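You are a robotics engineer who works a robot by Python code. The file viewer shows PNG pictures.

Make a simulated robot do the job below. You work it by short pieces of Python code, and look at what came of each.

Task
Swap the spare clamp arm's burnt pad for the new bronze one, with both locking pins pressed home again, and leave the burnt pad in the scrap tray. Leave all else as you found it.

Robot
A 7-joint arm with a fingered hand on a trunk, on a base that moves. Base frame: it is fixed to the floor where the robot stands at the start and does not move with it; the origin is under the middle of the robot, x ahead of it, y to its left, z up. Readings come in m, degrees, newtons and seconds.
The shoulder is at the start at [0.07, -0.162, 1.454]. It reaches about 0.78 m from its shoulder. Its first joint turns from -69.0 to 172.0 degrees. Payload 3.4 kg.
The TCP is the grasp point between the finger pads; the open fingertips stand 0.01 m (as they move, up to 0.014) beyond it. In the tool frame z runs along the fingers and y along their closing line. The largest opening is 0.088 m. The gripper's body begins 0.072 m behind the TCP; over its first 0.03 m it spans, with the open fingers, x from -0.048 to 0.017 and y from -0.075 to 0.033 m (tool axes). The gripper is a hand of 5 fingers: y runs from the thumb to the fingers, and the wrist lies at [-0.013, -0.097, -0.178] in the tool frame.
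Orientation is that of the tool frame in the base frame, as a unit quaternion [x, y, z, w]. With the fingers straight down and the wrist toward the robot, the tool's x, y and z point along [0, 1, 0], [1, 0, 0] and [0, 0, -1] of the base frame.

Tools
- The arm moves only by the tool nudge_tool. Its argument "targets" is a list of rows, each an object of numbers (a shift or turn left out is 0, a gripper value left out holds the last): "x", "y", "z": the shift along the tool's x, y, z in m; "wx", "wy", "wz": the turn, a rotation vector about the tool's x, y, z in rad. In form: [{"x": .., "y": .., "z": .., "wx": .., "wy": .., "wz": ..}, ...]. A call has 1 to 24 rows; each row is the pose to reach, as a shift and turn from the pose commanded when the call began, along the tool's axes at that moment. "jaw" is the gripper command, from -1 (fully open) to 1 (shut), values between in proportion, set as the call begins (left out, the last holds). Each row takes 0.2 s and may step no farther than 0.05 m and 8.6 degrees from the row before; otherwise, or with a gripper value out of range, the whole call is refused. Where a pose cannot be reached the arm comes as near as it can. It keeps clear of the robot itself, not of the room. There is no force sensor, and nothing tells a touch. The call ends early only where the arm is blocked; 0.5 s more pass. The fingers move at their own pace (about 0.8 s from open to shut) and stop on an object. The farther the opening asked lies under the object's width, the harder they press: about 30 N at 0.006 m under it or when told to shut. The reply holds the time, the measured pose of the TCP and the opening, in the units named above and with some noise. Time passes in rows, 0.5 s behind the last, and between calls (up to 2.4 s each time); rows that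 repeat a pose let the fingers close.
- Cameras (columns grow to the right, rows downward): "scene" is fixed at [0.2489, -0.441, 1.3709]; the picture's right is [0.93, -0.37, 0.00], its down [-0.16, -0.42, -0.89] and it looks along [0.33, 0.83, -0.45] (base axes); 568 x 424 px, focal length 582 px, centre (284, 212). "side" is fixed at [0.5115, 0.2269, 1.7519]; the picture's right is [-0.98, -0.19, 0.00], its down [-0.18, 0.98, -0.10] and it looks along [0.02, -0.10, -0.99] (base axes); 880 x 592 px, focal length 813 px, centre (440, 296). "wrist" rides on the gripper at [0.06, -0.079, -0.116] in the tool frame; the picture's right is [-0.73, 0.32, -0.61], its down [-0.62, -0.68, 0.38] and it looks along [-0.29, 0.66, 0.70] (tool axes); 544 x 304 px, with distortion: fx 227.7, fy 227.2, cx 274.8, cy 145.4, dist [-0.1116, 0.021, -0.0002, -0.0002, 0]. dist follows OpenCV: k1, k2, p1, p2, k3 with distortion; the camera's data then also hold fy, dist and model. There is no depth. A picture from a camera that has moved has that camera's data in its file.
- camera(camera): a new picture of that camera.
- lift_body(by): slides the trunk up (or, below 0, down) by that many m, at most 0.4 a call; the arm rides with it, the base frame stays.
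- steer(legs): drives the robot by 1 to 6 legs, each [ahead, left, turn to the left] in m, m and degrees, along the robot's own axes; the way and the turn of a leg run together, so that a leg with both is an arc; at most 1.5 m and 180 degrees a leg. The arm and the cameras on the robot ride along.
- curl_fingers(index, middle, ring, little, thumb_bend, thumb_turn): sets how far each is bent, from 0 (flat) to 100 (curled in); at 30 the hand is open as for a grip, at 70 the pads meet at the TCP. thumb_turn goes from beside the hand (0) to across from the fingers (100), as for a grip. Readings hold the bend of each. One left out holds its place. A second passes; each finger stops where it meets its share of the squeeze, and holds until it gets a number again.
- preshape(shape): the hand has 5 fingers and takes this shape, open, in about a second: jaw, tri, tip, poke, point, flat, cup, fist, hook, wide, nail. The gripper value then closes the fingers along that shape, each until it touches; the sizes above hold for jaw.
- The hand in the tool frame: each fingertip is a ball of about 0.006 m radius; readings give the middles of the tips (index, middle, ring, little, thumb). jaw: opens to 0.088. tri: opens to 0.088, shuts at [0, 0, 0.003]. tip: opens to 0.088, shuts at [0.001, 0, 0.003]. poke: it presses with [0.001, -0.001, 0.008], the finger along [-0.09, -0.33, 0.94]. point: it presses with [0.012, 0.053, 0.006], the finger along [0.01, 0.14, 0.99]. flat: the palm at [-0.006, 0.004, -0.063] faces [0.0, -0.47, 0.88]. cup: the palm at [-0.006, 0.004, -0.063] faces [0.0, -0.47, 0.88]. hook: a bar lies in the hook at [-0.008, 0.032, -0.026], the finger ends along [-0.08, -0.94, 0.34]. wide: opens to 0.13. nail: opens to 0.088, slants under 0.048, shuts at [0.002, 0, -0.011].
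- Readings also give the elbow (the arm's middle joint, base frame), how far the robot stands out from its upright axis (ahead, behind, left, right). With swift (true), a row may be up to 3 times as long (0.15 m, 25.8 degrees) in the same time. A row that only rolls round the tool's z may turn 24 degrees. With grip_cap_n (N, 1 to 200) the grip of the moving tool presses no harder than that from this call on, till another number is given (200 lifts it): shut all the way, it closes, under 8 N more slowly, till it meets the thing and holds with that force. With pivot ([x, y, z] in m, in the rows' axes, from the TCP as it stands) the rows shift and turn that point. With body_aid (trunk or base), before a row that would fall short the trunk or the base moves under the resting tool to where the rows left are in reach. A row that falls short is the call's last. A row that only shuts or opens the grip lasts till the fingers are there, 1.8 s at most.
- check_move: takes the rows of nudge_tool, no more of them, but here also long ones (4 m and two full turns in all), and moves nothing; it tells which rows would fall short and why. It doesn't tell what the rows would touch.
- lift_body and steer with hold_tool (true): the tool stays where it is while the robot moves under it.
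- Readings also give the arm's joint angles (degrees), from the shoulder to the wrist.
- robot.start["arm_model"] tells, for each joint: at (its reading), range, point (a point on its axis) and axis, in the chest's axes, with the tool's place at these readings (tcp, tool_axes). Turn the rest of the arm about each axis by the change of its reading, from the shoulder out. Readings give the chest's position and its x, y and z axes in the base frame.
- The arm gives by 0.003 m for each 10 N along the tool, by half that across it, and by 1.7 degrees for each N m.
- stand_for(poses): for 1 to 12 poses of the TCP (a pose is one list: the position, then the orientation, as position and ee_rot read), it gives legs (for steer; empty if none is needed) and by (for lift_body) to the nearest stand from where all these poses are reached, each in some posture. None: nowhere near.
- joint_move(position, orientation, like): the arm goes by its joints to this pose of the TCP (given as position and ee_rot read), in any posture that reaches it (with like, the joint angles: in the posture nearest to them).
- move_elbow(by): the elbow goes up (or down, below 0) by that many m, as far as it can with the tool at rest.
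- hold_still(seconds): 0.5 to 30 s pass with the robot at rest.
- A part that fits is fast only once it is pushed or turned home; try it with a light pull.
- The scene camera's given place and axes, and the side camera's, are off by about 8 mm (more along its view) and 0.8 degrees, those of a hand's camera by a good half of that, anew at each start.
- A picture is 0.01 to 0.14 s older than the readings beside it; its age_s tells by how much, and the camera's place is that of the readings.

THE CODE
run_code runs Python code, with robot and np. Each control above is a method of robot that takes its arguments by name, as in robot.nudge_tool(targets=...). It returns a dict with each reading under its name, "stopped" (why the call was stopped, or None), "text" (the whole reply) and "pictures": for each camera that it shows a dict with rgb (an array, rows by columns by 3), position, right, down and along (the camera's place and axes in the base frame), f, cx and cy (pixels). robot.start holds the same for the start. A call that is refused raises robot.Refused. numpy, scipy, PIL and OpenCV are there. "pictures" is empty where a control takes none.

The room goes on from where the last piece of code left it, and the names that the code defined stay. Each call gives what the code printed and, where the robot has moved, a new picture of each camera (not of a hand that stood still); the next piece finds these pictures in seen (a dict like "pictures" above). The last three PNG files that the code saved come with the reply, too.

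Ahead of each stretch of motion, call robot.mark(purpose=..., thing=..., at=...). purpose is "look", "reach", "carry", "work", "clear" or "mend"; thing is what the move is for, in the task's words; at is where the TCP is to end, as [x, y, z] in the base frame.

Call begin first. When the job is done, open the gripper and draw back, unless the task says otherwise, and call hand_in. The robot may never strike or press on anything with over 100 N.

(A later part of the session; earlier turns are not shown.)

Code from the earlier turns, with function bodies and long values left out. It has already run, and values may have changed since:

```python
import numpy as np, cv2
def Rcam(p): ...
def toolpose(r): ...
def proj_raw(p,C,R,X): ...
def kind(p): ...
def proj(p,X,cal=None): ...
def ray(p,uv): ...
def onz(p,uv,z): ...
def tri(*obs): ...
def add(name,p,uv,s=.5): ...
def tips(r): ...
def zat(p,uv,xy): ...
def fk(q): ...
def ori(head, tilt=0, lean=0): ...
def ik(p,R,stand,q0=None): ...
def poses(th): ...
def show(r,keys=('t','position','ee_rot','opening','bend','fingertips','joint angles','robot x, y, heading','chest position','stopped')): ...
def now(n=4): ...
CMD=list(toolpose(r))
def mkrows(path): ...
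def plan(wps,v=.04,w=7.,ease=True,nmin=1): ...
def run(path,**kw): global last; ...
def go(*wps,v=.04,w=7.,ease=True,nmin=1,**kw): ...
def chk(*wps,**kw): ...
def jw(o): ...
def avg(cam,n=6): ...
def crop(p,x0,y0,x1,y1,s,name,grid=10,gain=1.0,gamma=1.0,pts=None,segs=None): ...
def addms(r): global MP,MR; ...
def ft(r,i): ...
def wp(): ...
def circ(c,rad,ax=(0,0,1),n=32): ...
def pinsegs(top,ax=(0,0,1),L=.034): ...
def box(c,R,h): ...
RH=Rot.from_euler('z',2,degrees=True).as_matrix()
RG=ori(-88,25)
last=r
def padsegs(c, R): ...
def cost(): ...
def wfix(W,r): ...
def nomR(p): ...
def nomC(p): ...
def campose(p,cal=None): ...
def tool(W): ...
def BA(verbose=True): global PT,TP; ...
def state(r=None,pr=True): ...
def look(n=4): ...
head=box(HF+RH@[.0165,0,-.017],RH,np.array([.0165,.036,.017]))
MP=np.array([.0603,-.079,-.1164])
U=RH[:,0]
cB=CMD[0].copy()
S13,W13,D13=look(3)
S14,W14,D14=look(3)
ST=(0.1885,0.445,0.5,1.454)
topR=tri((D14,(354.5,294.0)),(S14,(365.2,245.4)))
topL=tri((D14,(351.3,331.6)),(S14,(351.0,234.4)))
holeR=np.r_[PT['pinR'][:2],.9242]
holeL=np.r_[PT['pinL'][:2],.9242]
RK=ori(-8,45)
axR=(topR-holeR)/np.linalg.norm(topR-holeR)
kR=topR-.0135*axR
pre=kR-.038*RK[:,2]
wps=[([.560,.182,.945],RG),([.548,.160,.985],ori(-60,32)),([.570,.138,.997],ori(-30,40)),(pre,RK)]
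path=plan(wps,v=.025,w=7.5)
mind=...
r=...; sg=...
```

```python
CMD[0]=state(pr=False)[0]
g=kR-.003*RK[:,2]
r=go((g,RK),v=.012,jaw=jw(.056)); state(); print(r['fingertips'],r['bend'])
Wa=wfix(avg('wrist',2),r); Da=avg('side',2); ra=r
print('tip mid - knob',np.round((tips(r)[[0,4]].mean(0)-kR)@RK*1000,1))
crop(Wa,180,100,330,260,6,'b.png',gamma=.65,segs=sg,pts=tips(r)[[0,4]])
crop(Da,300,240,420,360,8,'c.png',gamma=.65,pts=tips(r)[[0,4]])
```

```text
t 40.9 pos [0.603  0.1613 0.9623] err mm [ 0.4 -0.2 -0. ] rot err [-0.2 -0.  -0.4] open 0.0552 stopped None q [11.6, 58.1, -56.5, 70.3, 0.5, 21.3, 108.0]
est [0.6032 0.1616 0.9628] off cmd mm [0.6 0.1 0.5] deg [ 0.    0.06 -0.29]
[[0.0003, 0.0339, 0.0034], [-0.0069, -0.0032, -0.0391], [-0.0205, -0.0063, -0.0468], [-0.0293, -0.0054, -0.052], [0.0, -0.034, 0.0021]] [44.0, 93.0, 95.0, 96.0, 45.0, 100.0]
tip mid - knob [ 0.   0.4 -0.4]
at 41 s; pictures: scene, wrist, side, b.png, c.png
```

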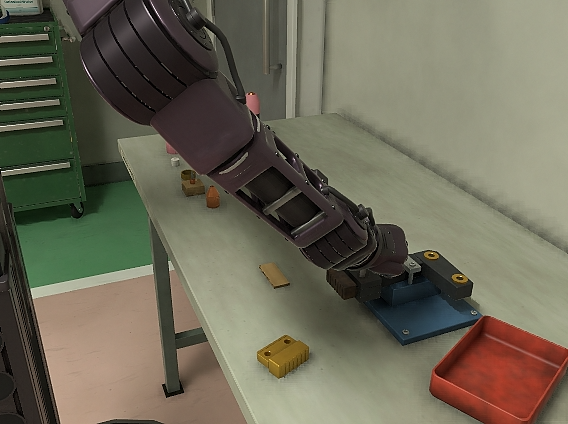

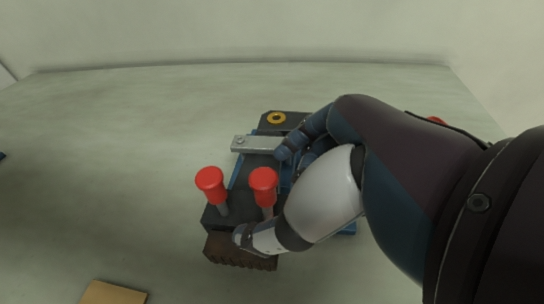

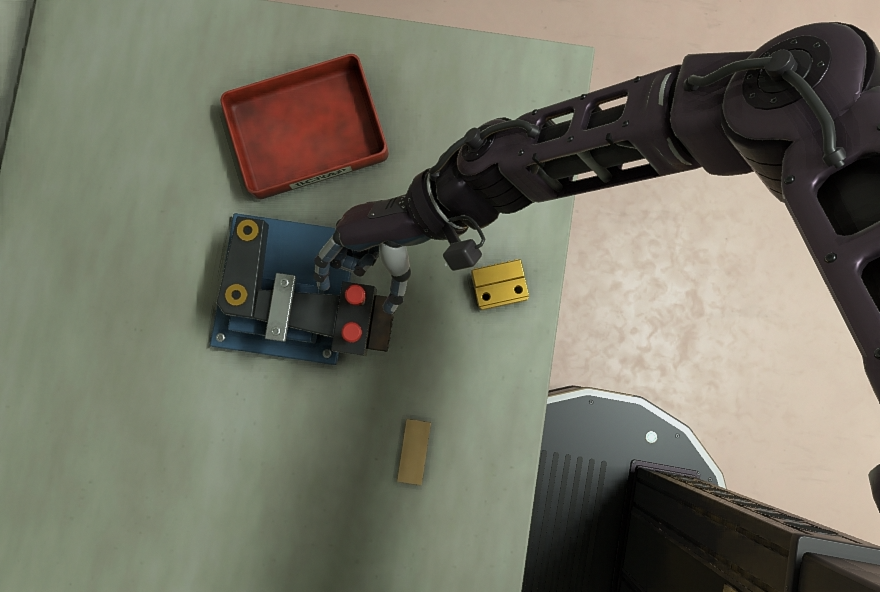

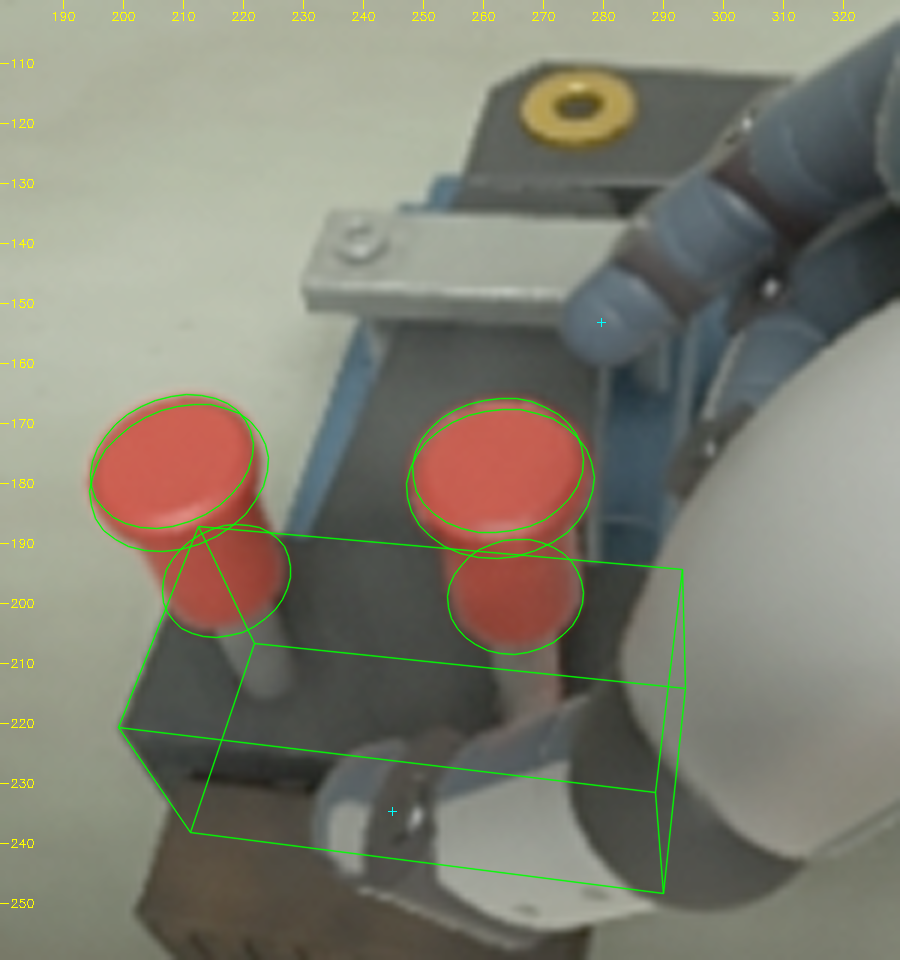

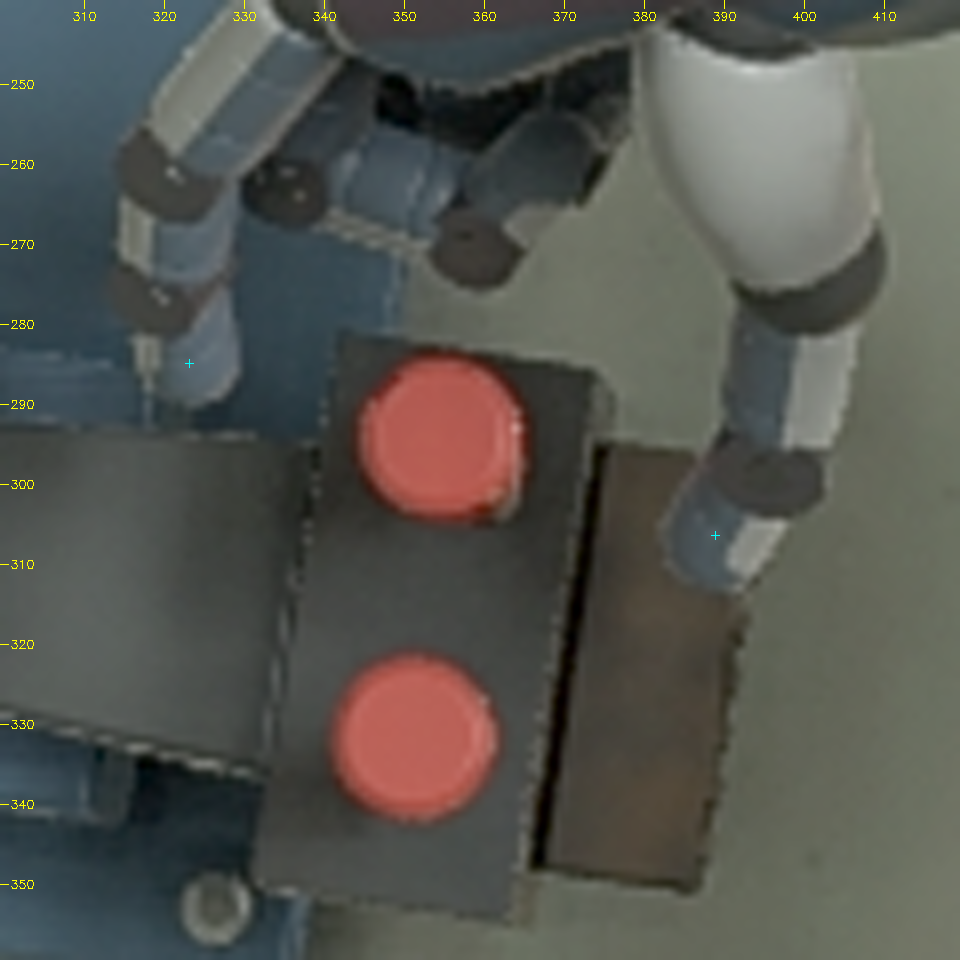

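```python
r=run([(CMD[0].copy(),RK)],jaw=jw(.007),grip_cap_n=9); state(); print(r['fingertips'],r['bend'])
Wb=wfix(avg('wrist',2),r); Db=avg('side',2)
crop(Wb,200,130,320,250,7,'a.png',gamma=.65)
if .006<r['opening']<.02:
    robot.mark(purpose='work',thing='right locking pin',at=list(g+[0,0,.035]))
    r=go((g+[0,0,.035],RK),v=.007); state(); print(r['fingertips'],r['bend'])
    S16,W16,D16=look(3); r16=r
    crop(W16,180,130,320,270,7,'b.png',gamma=.65)
    crop(D16,300,240,420,360,8,'c.png',gamma=.65)
```

```text
t 42.6 pos [0.603  0.1613 0.9624] err mm [ 0.4 -0.2  0.1] rot err [-0.2 -0.  -0.4] open 0.0105 stopped None q [11.6, 58.2, -56.5, 70.3, 0.5, 21.3, 108.0]
est [0.6032 0.1617 0.9629] off cmd mm [0.6 0.1 0.6] deg [ 0.01  0.07 -0.29]
[[0.0006, 0.0094, 0.0032], [-0.0065, -0.0034, -0.0446], [-0.0213, -0.0061, -0.0508], [-0.0298, -0.0072, -0.0547], [0.0, -0.0132, 0.0022]] [66.0, 96.0, 98.0, 99.0, 64.0, 100.0]
t 44.3 pos [0.6025 0.1588 0.9985] err mm [-0.1 -2.7  1.2] rot err [-0.2 -0.  -0.4] open 0.0106 stopped None q [10.9, 64.6, -56.1, 80.2, 2.1, 16.9, 109.7]
est [0.6025 0.1595 0.9988] off cmd mm [-0.1 -2.   1.5] deg [ 0.04  0.07 -0.4 ]
[[0.0006, 0.0094, 0.0032], [-0.0068, -0.002, -0.0488], [-0.0211, -0.0056, -0.0535], [-0.0313, -0.005, -0.0586], [0.0, -0.0132, 0.0022]] [67.0, 100.0, 100.0, 100.0, 64.0, 100.0]
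at 44 s; pictures: scene, wrist, side, a.png, b.png, c.png
```

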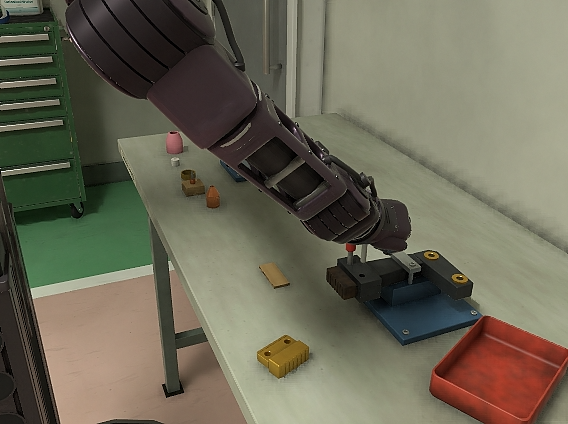

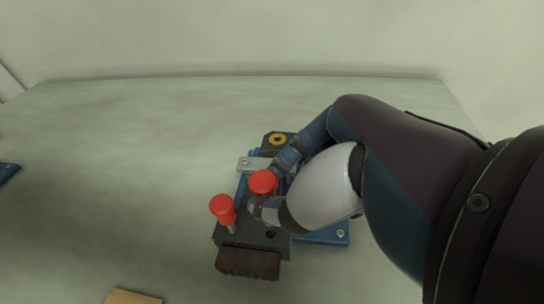

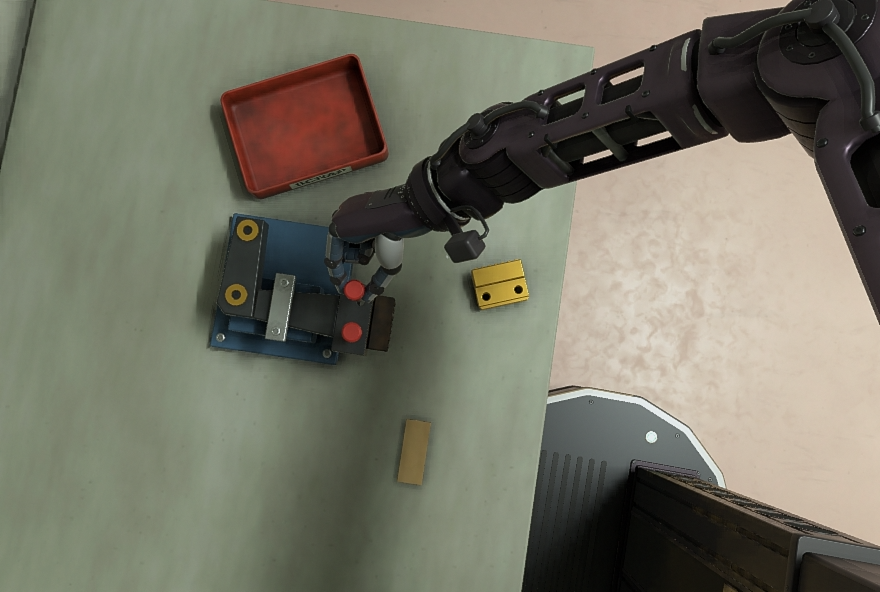

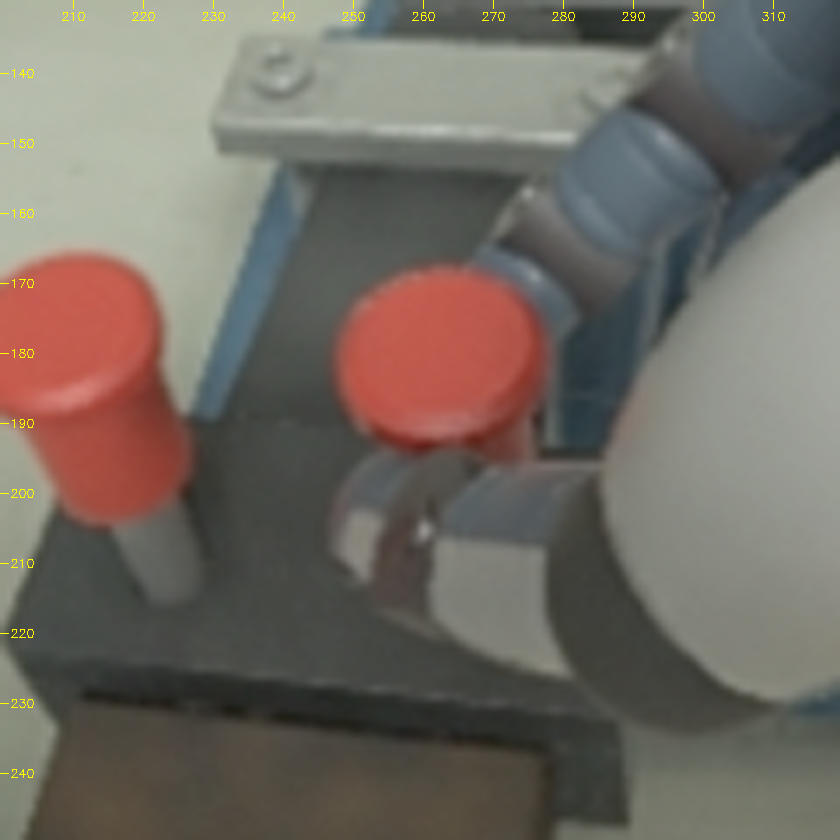

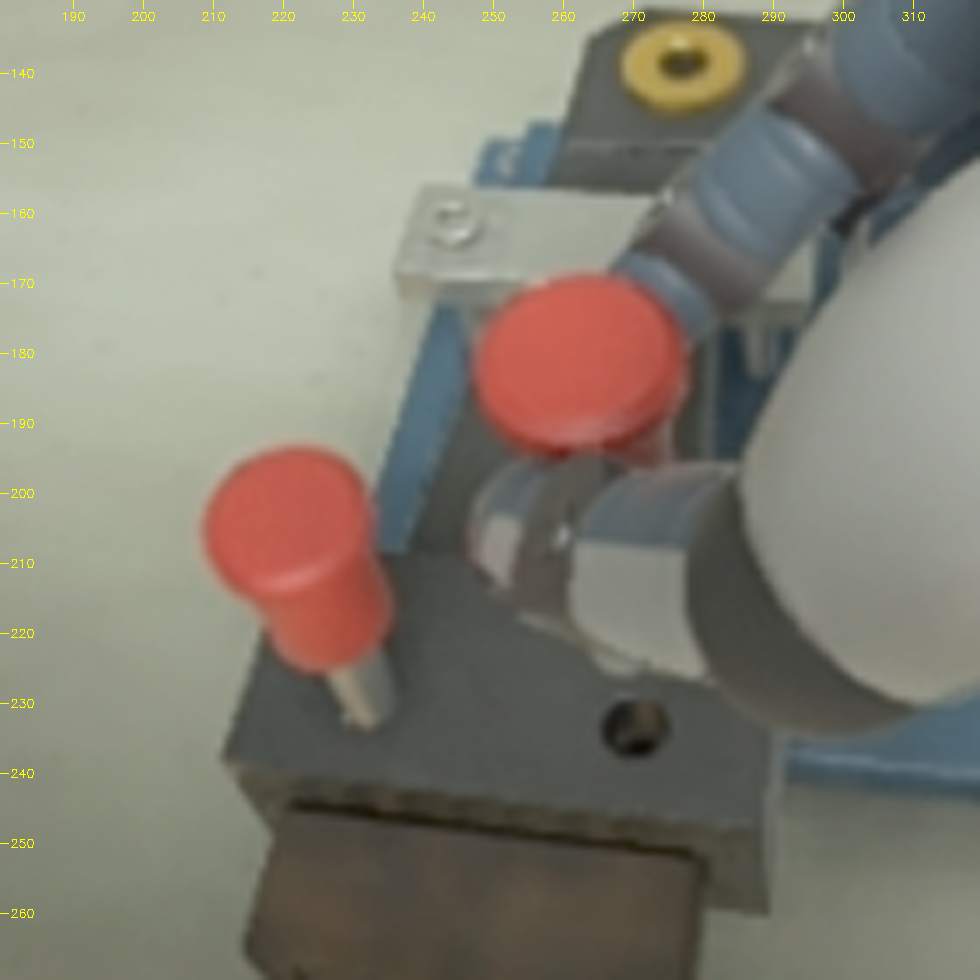

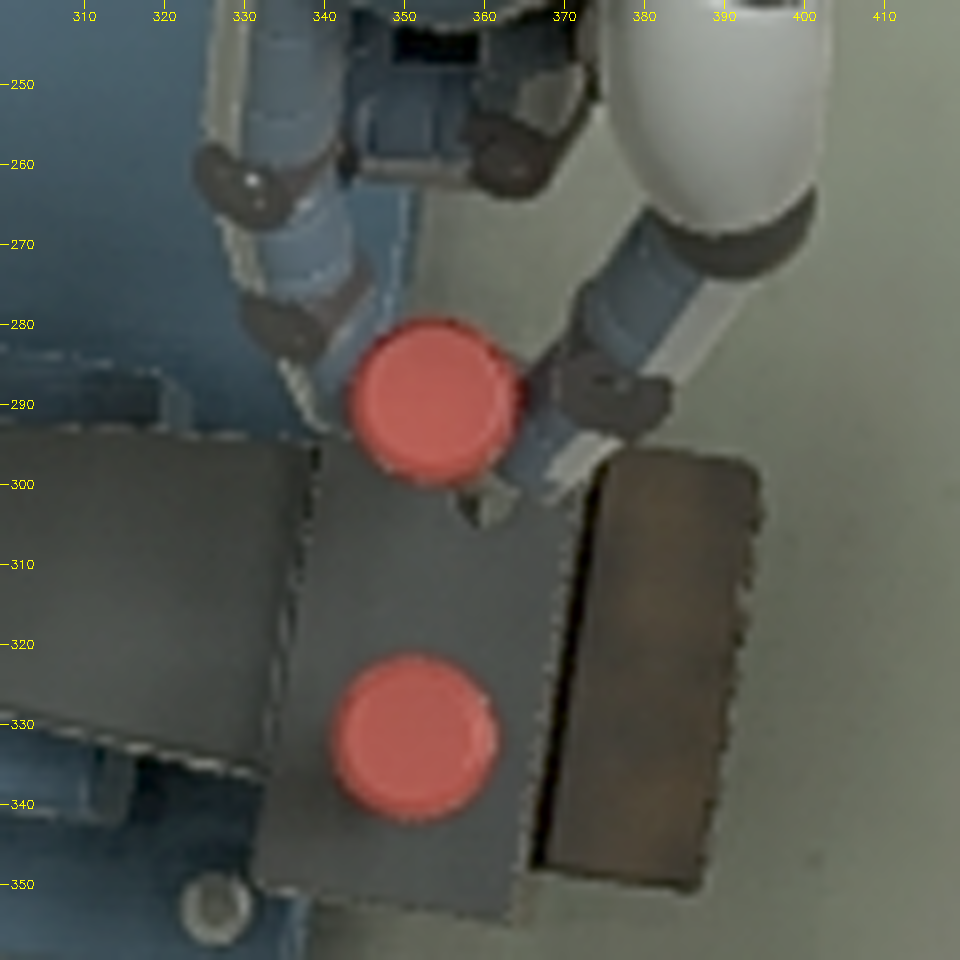

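```python
crop(S16,335,225,395,290,16,'a.png',gamma=.65,pts=[np.r_[PT['pinR'][:2],.9242+k*.01] for k in range(5)])
pT,RT=tool(W16)
top16=tri((W16,(262.4,180.2)),(D16,(353.8,289.4))); print(top16,(top16-pT)@RT)
print('hole from wrist',onz(W16,(270.3,233.6),.9242))
```

```text
[0.60079871 0.16150784 1.00756285] [ 0.00738609 -0.00194224 -0.00493499]
hole from wrist [0.60234253 0.16408415 0.9242    ]
at 44 s; pictures: a.png
```

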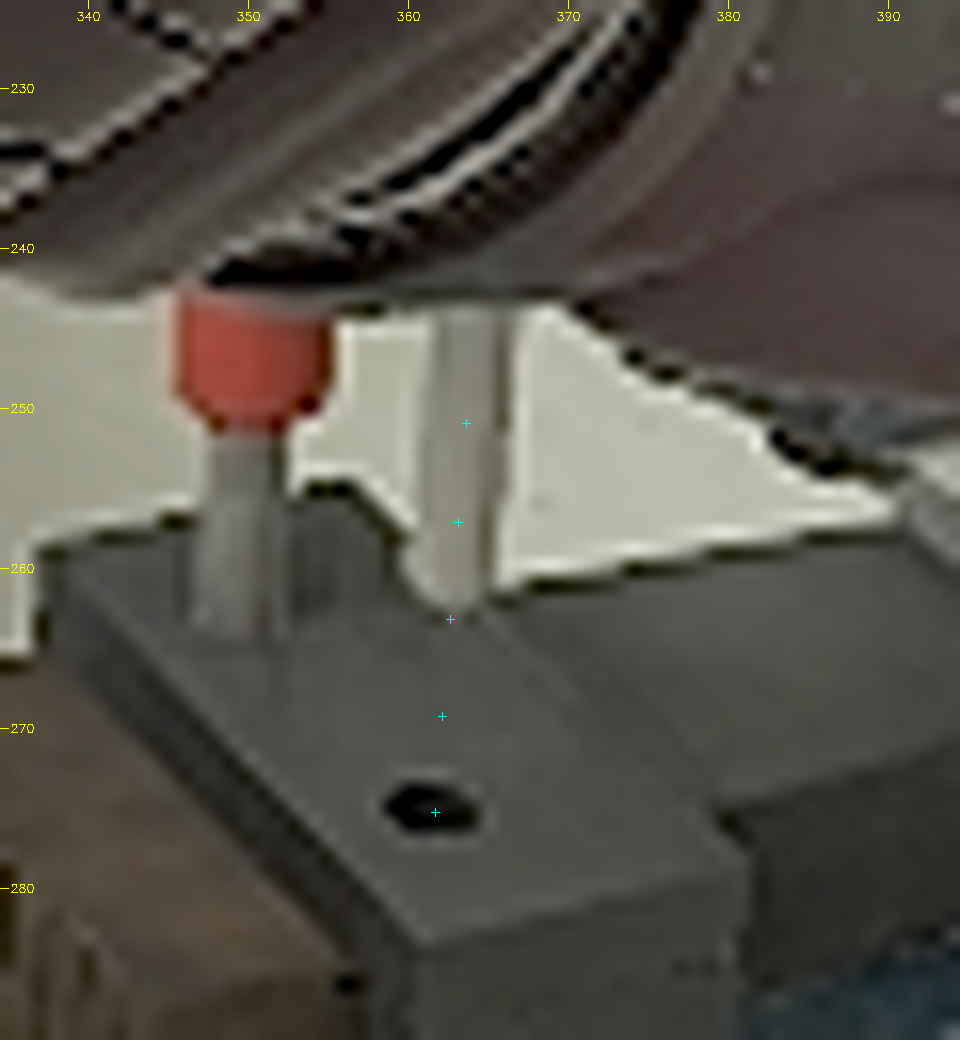

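```python
ZT=.8525
tip16=np.array([.6022,.1645,.9457]); axT=RT.T@(tip16-top16); axT/=np.linalg.norm(axT); topT=(top16-pT)@RT; print(axT)
RL=ori(20,-41); print('pin axis when laid',RL@axT)
def pinpts(p,R): return p+R@topT, p+R@(topT+.062*axT)
layR=np.array([.675,.340,ZT+.0102])-RL@(topT+.002*axT)
CMD[0]=pT.copy()
wps=[([.602,.170,1.038],ori(-5,28)),([.622,.255,1.030],ori(6,-3)),([.660,.325,.945],ori(17,-33)),(layR+[0,0,.012],RL)]
path=plan(wps,v=.035,w=7.5); print(len(path),layR)
print(robot.check_move(targets=mkrows(path))['text'])
for p,R in path: a,b=pinpts(p,R); print(np.round(p,3),np.round(b,3),np.round(p+R@MP,3))
```

```text
[-0.67030923  0.01665006  0.74189508]
pin axis when laid [ 0.35514052 -0.92705906 -0.1201529 ]
15 [0.67912871 0.33423783 0.86406153]
every row is in reach
fingertips at the last pose, as now bent (base frame): [[0.689, 0.337, 0.871], [0.669, 0.36, 0.916], [0.668, 0.352, 0.929], [0.67, 0.348, 0.939], [0.668, 0.329, 0.873]]
[0.602 0.16  1.009] [0.602 0.162 0.956] [0.52  0.138 1.136]
[0.602 0.163 1.027] [0.601 0.16  0.974] [0.521 0.153 1.157]
[0.602 0.17  1.038] [0.6   0.159 0.986] [0.523 0.174 1.169]
[0.603 0.181 1.038] [0.602 0.164 0.987] [0.524 0.198 1.167]
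[0.607 0.199 1.036] [0.607 0.177 0.988] [0.527 0.228 1.163]
[0.612 0.222 1.034] [0.613 0.194 0.989] [0.53  0.262 1.157]
[0.618 0.244 1.032] [0.62 0.21 0.99] [0.534 0.295 1.149]
[0.625 0.262 1.028] [0.629 0.224 0.99 ] [0.537 0.324 1.137]
[0.632 0.281 1.015] [0.639 0.239 0.982] [0.539 0.351 1.114]
[0.641 0.3   0.995] [0.65  0.255 0.967] [0.543 0.377 1.083]
[0.651 0.315 0.97 ] [0.663 0.268 0.948] [0.547 0.398 1.047]
[0.66  0.325 0.944] [0.674 0.276 0.929] [0.551 0.411 1.009]
[0.669 0.331 0.915] [0.685 0.281 0.903] [0.557 0.418 0.972]
[0.676 0.334 0.889] [0.693 0.284 0.879] [0.561 0.421 0.94 ]
[0.679 0.334 0.876] [0.696 0.284 0.867] [0.563 0.422 0.924]
at 44 s; pictures: scene, wrist, side
```

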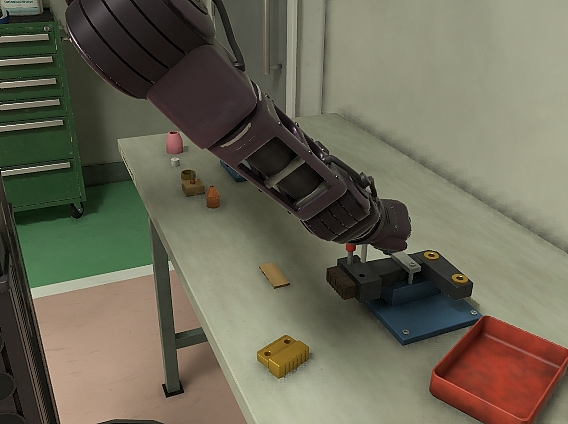

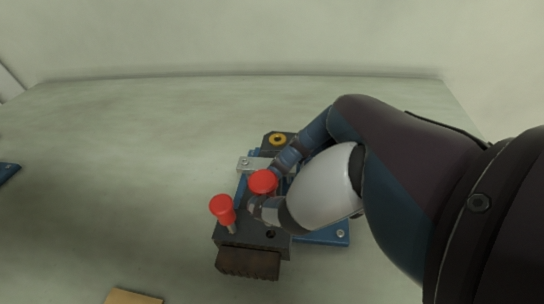

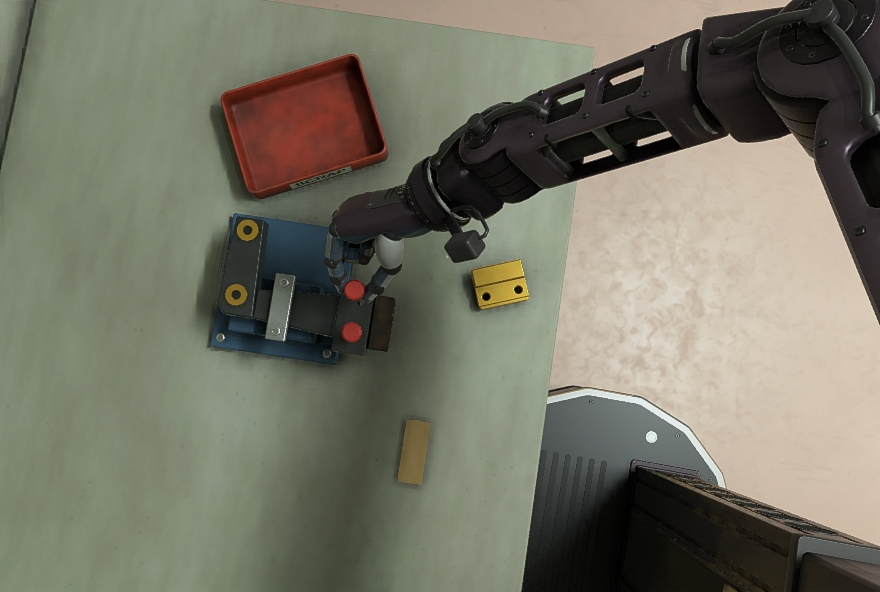

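```python
RL=ori(20,-42)
layR=np.array([.675,.340,ZT+.0102])-RL@(topT+.002*axT)
wps[-1]=(layR+[0,0,.012],RL)
robot.mark(purpose='carry',thing='right locking pin',at=list(layR))
r=go(*wps,v=.035,w=7.5); state(); print(r['fingertips'])
S17,W17,D17=look(3); r17=r
p,R=tool(W17); a,b=pinpts(p,R); print(a,b)
sh=[np.r_[a[:2],ZT],np.r_[b[:2],ZT]]
u=proj(S17,a)[0].astype(int); crop(S17,u[0]-50,u[1]-50,u[0]+60,u[1]+40,10,'a.png',gamma=.75,pts=[a,b]+sh)
crop(W17,190,130,330,270,7,'b.png',gamma=.7,pts=[a,b])
u=proj(D17,a)[0].astype(int); crop(D17,u[0]-50,u[1]-75,u[0]+60,u[1]+35,9,'c.png',gamma=.7,pts=[a,b])
```

```text
t 48.3 pos [0.681  0.3342 0.8745] err mm [ 1.9 -0.1 -1.7] rot err [-0.2 -0.1  0. ] open 0.0095 stopped None q [44.5, 8.0, -117.7, 50.5, -1.7, -62.5, 77.5]
est [0.6811 0.3345 0.875 ] off cmd mm [ 2.   0.3 -1.2] deg [-0.09 -0.18 -0.07]
[[0.0006, 0.0094, 0.0032], [-0.0068, -0.0022, -0.0499], [-0.0203, -0.0042, -0.055], [-0.0313, -0.005, -0.0586], [0.0, -0.0132, 0.0022]]
[0.67631771 0.34212548 0.87369776] [0.69833042 0.28449891 0.86748338]
at 48 s; pictures: scene, wrist, side, a.png, b.png, c.png
```

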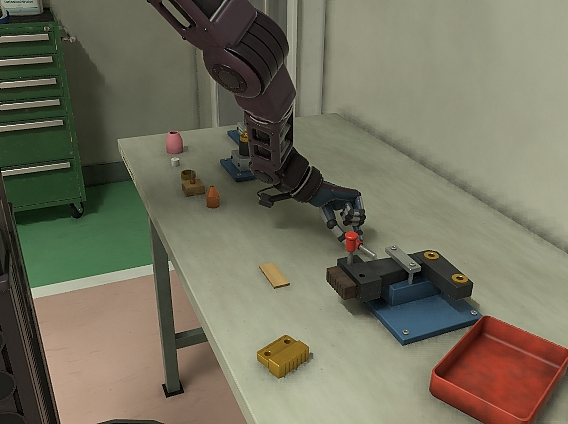

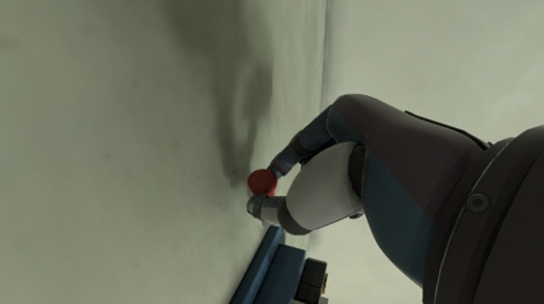

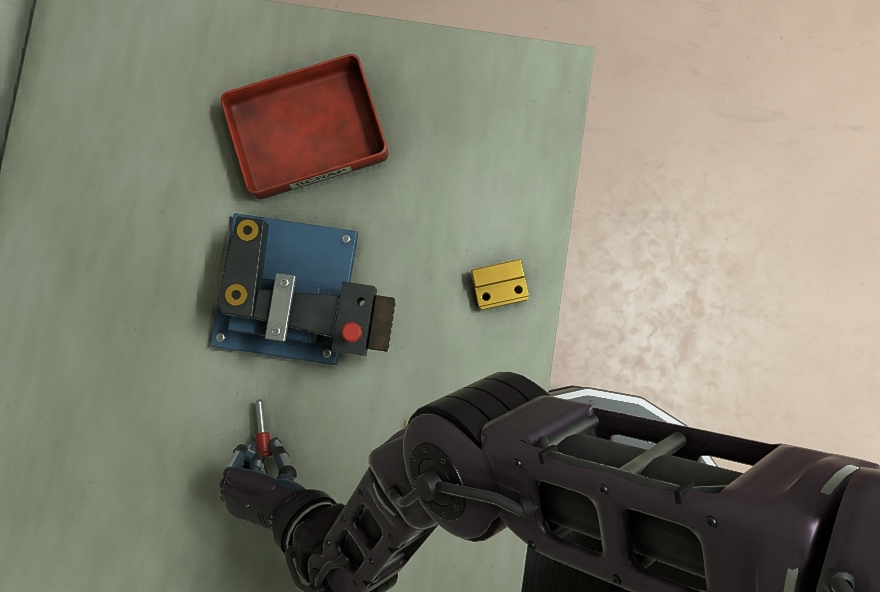

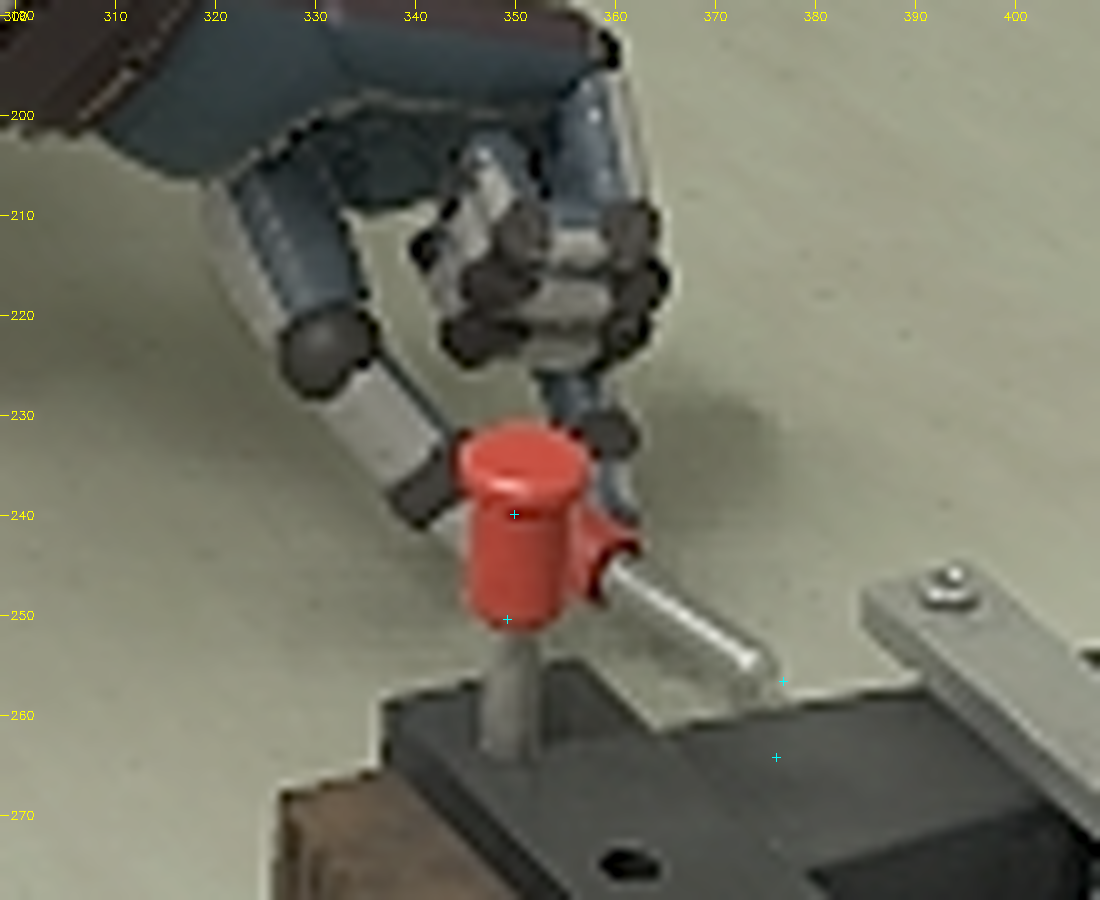

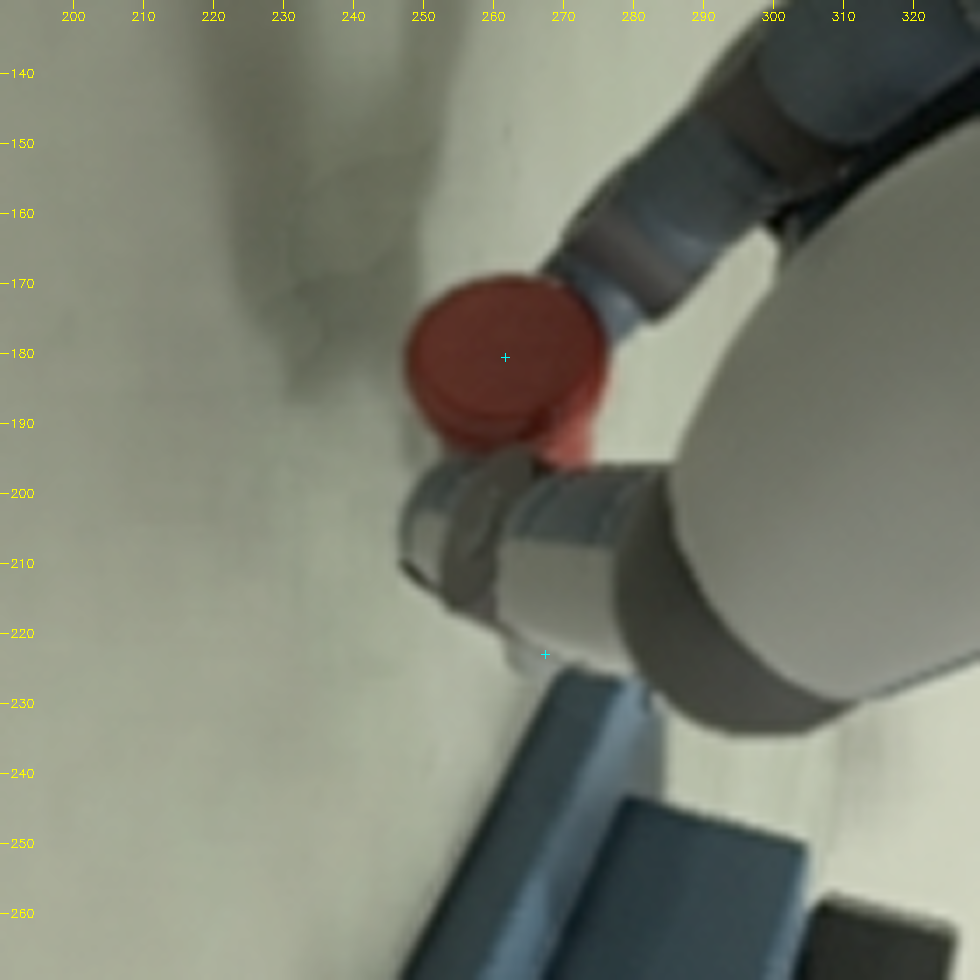

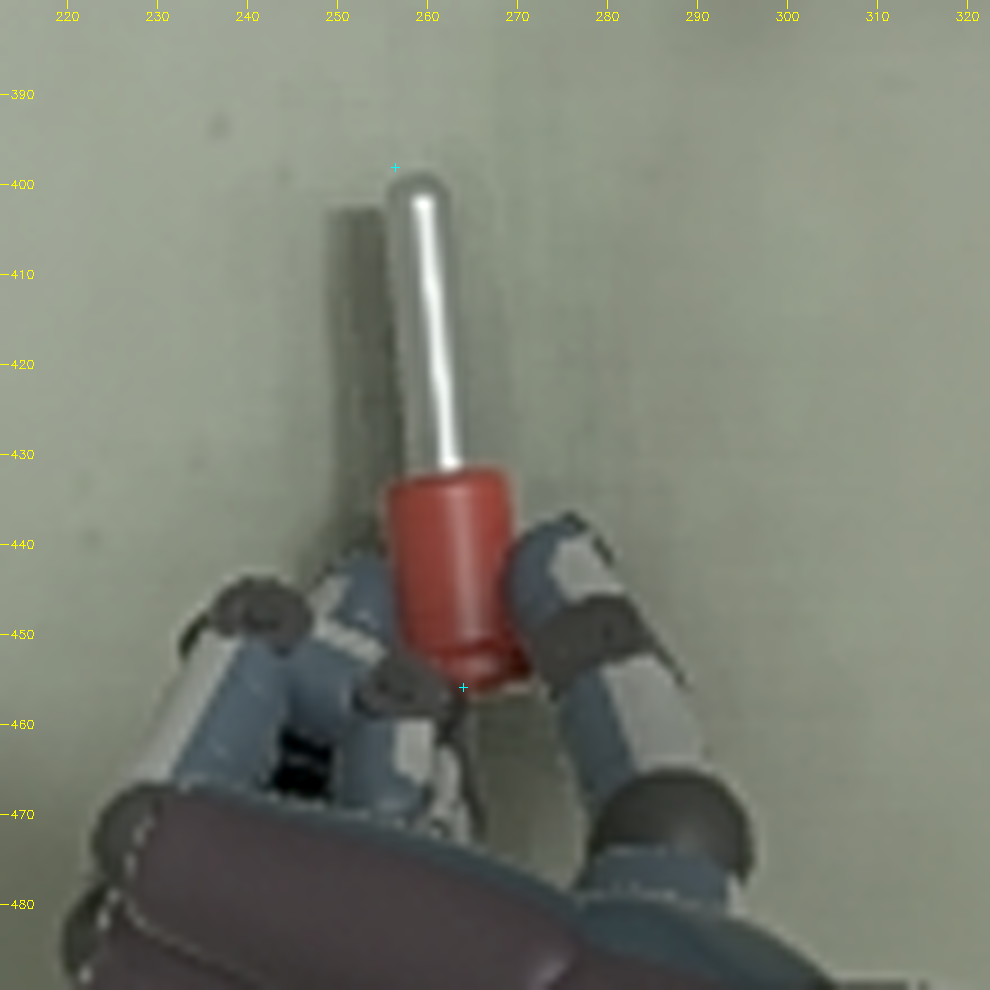

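```python
CMD[0]=p.copy()
dn=p-[0,0,a[2]-(ZT+.0097)]
r=go((dn,RL),v=.004,ease=False); state()
robot.mark(purpose='clear',thing='right locking pin',at=list(dn))
r=run([(dn,RL)],jaw=jw(.042)); state(); print(r['fingertips'])
S18,W18,D18=look(3); r18=r
u=proj(S17,a)[0].astype(int); crop(S18,u[0]-50,u[1]-50,u[0]+60,u[1]+40,10,'a.png',gamma=.75)
crop(W18,190,130,330,270,7,'b.png',gamma=.7)
u=proj(D17,a)[0].astype(int); crop(D18,u[0]-50,u[1]-75,u[0]+60,u[1]+35,9,'c.png',gamma=.7)
```

```text
t 49.2 pos [0.6816 0.3336 0.8627] err mm [ 0.5 -0.9 -0.8] rot err [-0.2  0.  -0.1] open 0.0095 stopped None q [42.5, 5.7, -117.6, 44.3, -2.4, -59.3, 78.2]
est [0.6816 0.3343 0.8634] off cmd mm [ 0.5 -0.3 -0.1] deg [-0.17 -0.09 -0.11]
t 50.7 pos [0.6814 0.3332 0.8625] err mm [ 0.3 -1.3 -1. ] rot err [-0.1 -0.  -0.1] open 0.042 stopped None q [42.4, 5.7, -117.6, 44.3, -2.5, -59.3, 78.3]
est [0.6814 0.3339 0.8632] off cmd mm [ 0.3 -0.7 -0.3] deg [-0.16 -0.14 -0.08]
[[0.0015, 0.0274, 0.0042], [-0.0077, -0.0021, -0.0391], [-0.0208, -0.0065, -0.0481], [-0.0306, -0.0069, -0.0521], [0.0001, -0.0277, 0.0032]]
at 51 s; pictures: scene, wrist, side, a.png, b.png, c.png
```

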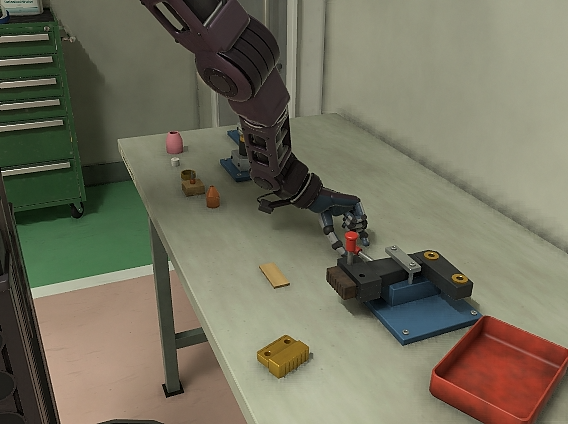

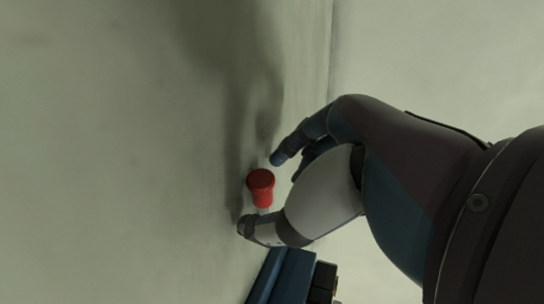

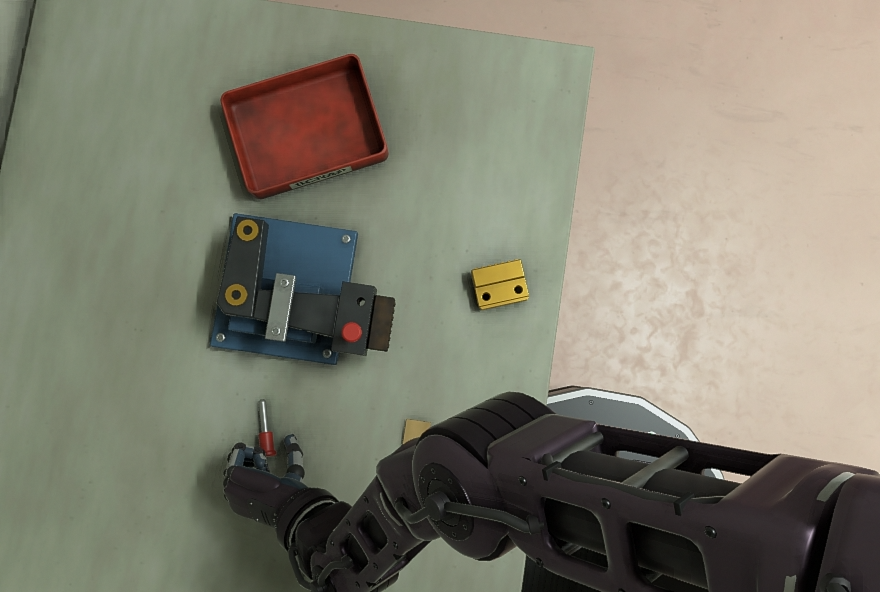

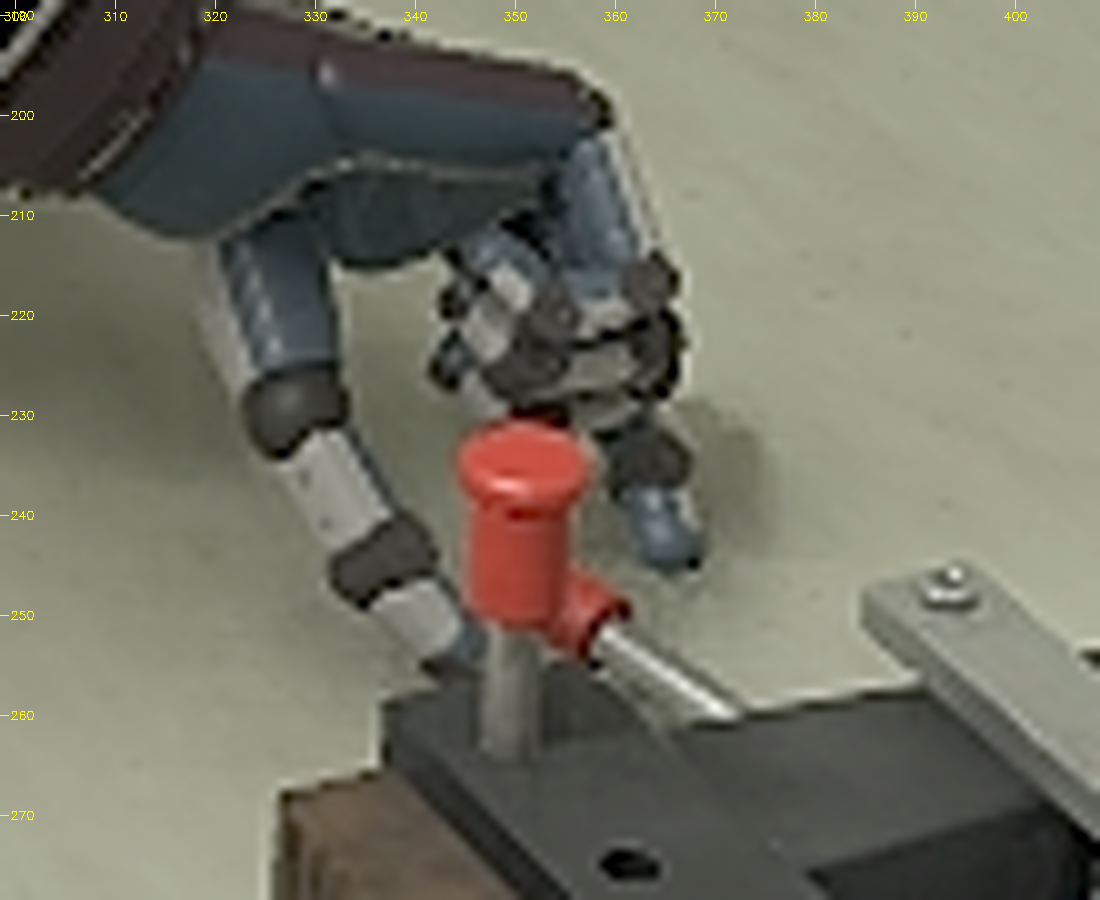

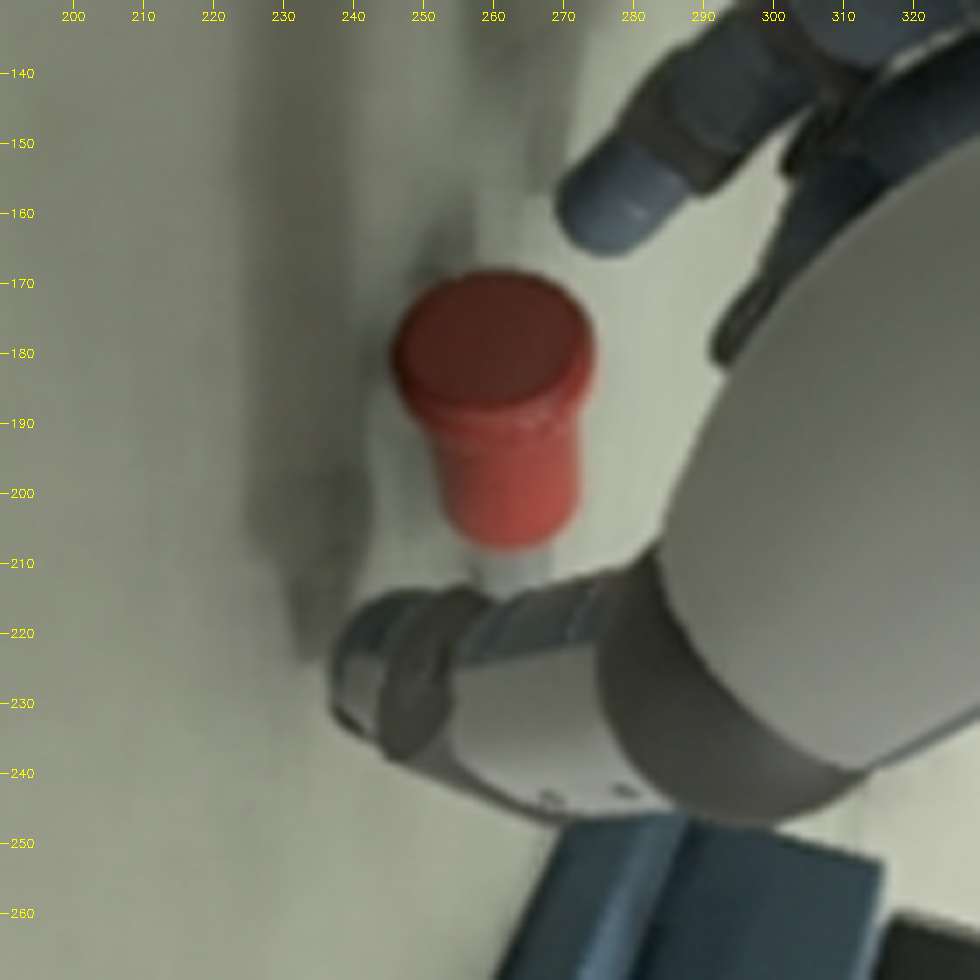

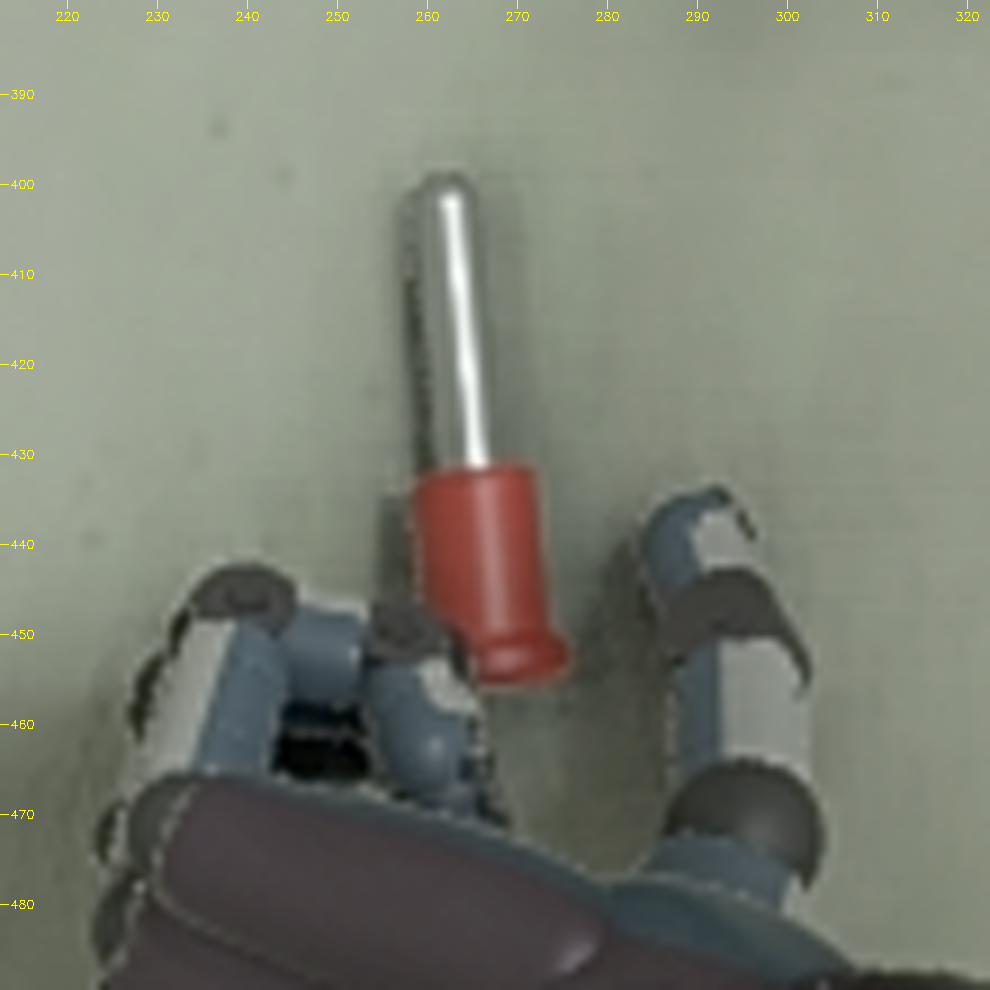

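```python
axL=(topL-holeL)/np.linalg.norm(topL-holeL); kL=topL-.0135*axL; gK=kL-.003*RK[:,2]
wps=[(dn+[-.003,.003,.035],ori(19,-39)),([.645,.300,.975],ori(12,-15)),([.610,.225,1.020],ori(0,22)),([.599,.193,1.005],ori(-7,42)),(gK+[0,-.001,.012],RK)]
path=plan(wps,v=.035,w=7.5); print(len(path))
print(robot.check_move(targets=mkrows(path))['text'])
mind=min(np.min(np.linalg.norm(p+np.array(last['fingertips']+[[-.007,0,-.028],[-.02,.02,-.028]])@R.T-(topL-[0,0,.004]),axis=1)) for p,R in path); print(mind)
robot.mark(purpose='reach',thing='left locking pin',at=list(gK))
r=run(path); state()
S19,W19,D19=look(3); r19=r
sg=pinsegs(topL,axL)+head
crop(W19,180,100,330,260,6,'b.png',gamma=.65,segs=sg,pts=tips(r)[[0,4]])
crop(D19,300,270,420,390,8,'c.png',gamma=.65,pts=tips(r)[[0,4]])
```

```text
16
every row is in reach
fingertips at the last pose, as now bent (base frame): [[0.624, 0.197, 0.971], [0.589, 0.165, 0.997], [0.584, 0.15, 0.993], [0.582, 0.141, 0.988], [0.57, 0.204, 0.971]]
0.027403892651291468
t 54.4 pos [0.5959 0.1958 0.9741] err mm [-3.4 -0.7  0.3] rot err [ 0.1  0.1 -0.1] open 0.0419 stopped None q [4.3, 57.7, -47.2, 80.8, -13.9, 13.4, 118.8]
est [0.5957 0.1959 0.9741] off cmd mm [-3.6 -0.6  0.3] deg [ 0.14  0.15 -0.1 ]
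at 54 s; pictures: scene, wrist, side, b.png, c.png
```

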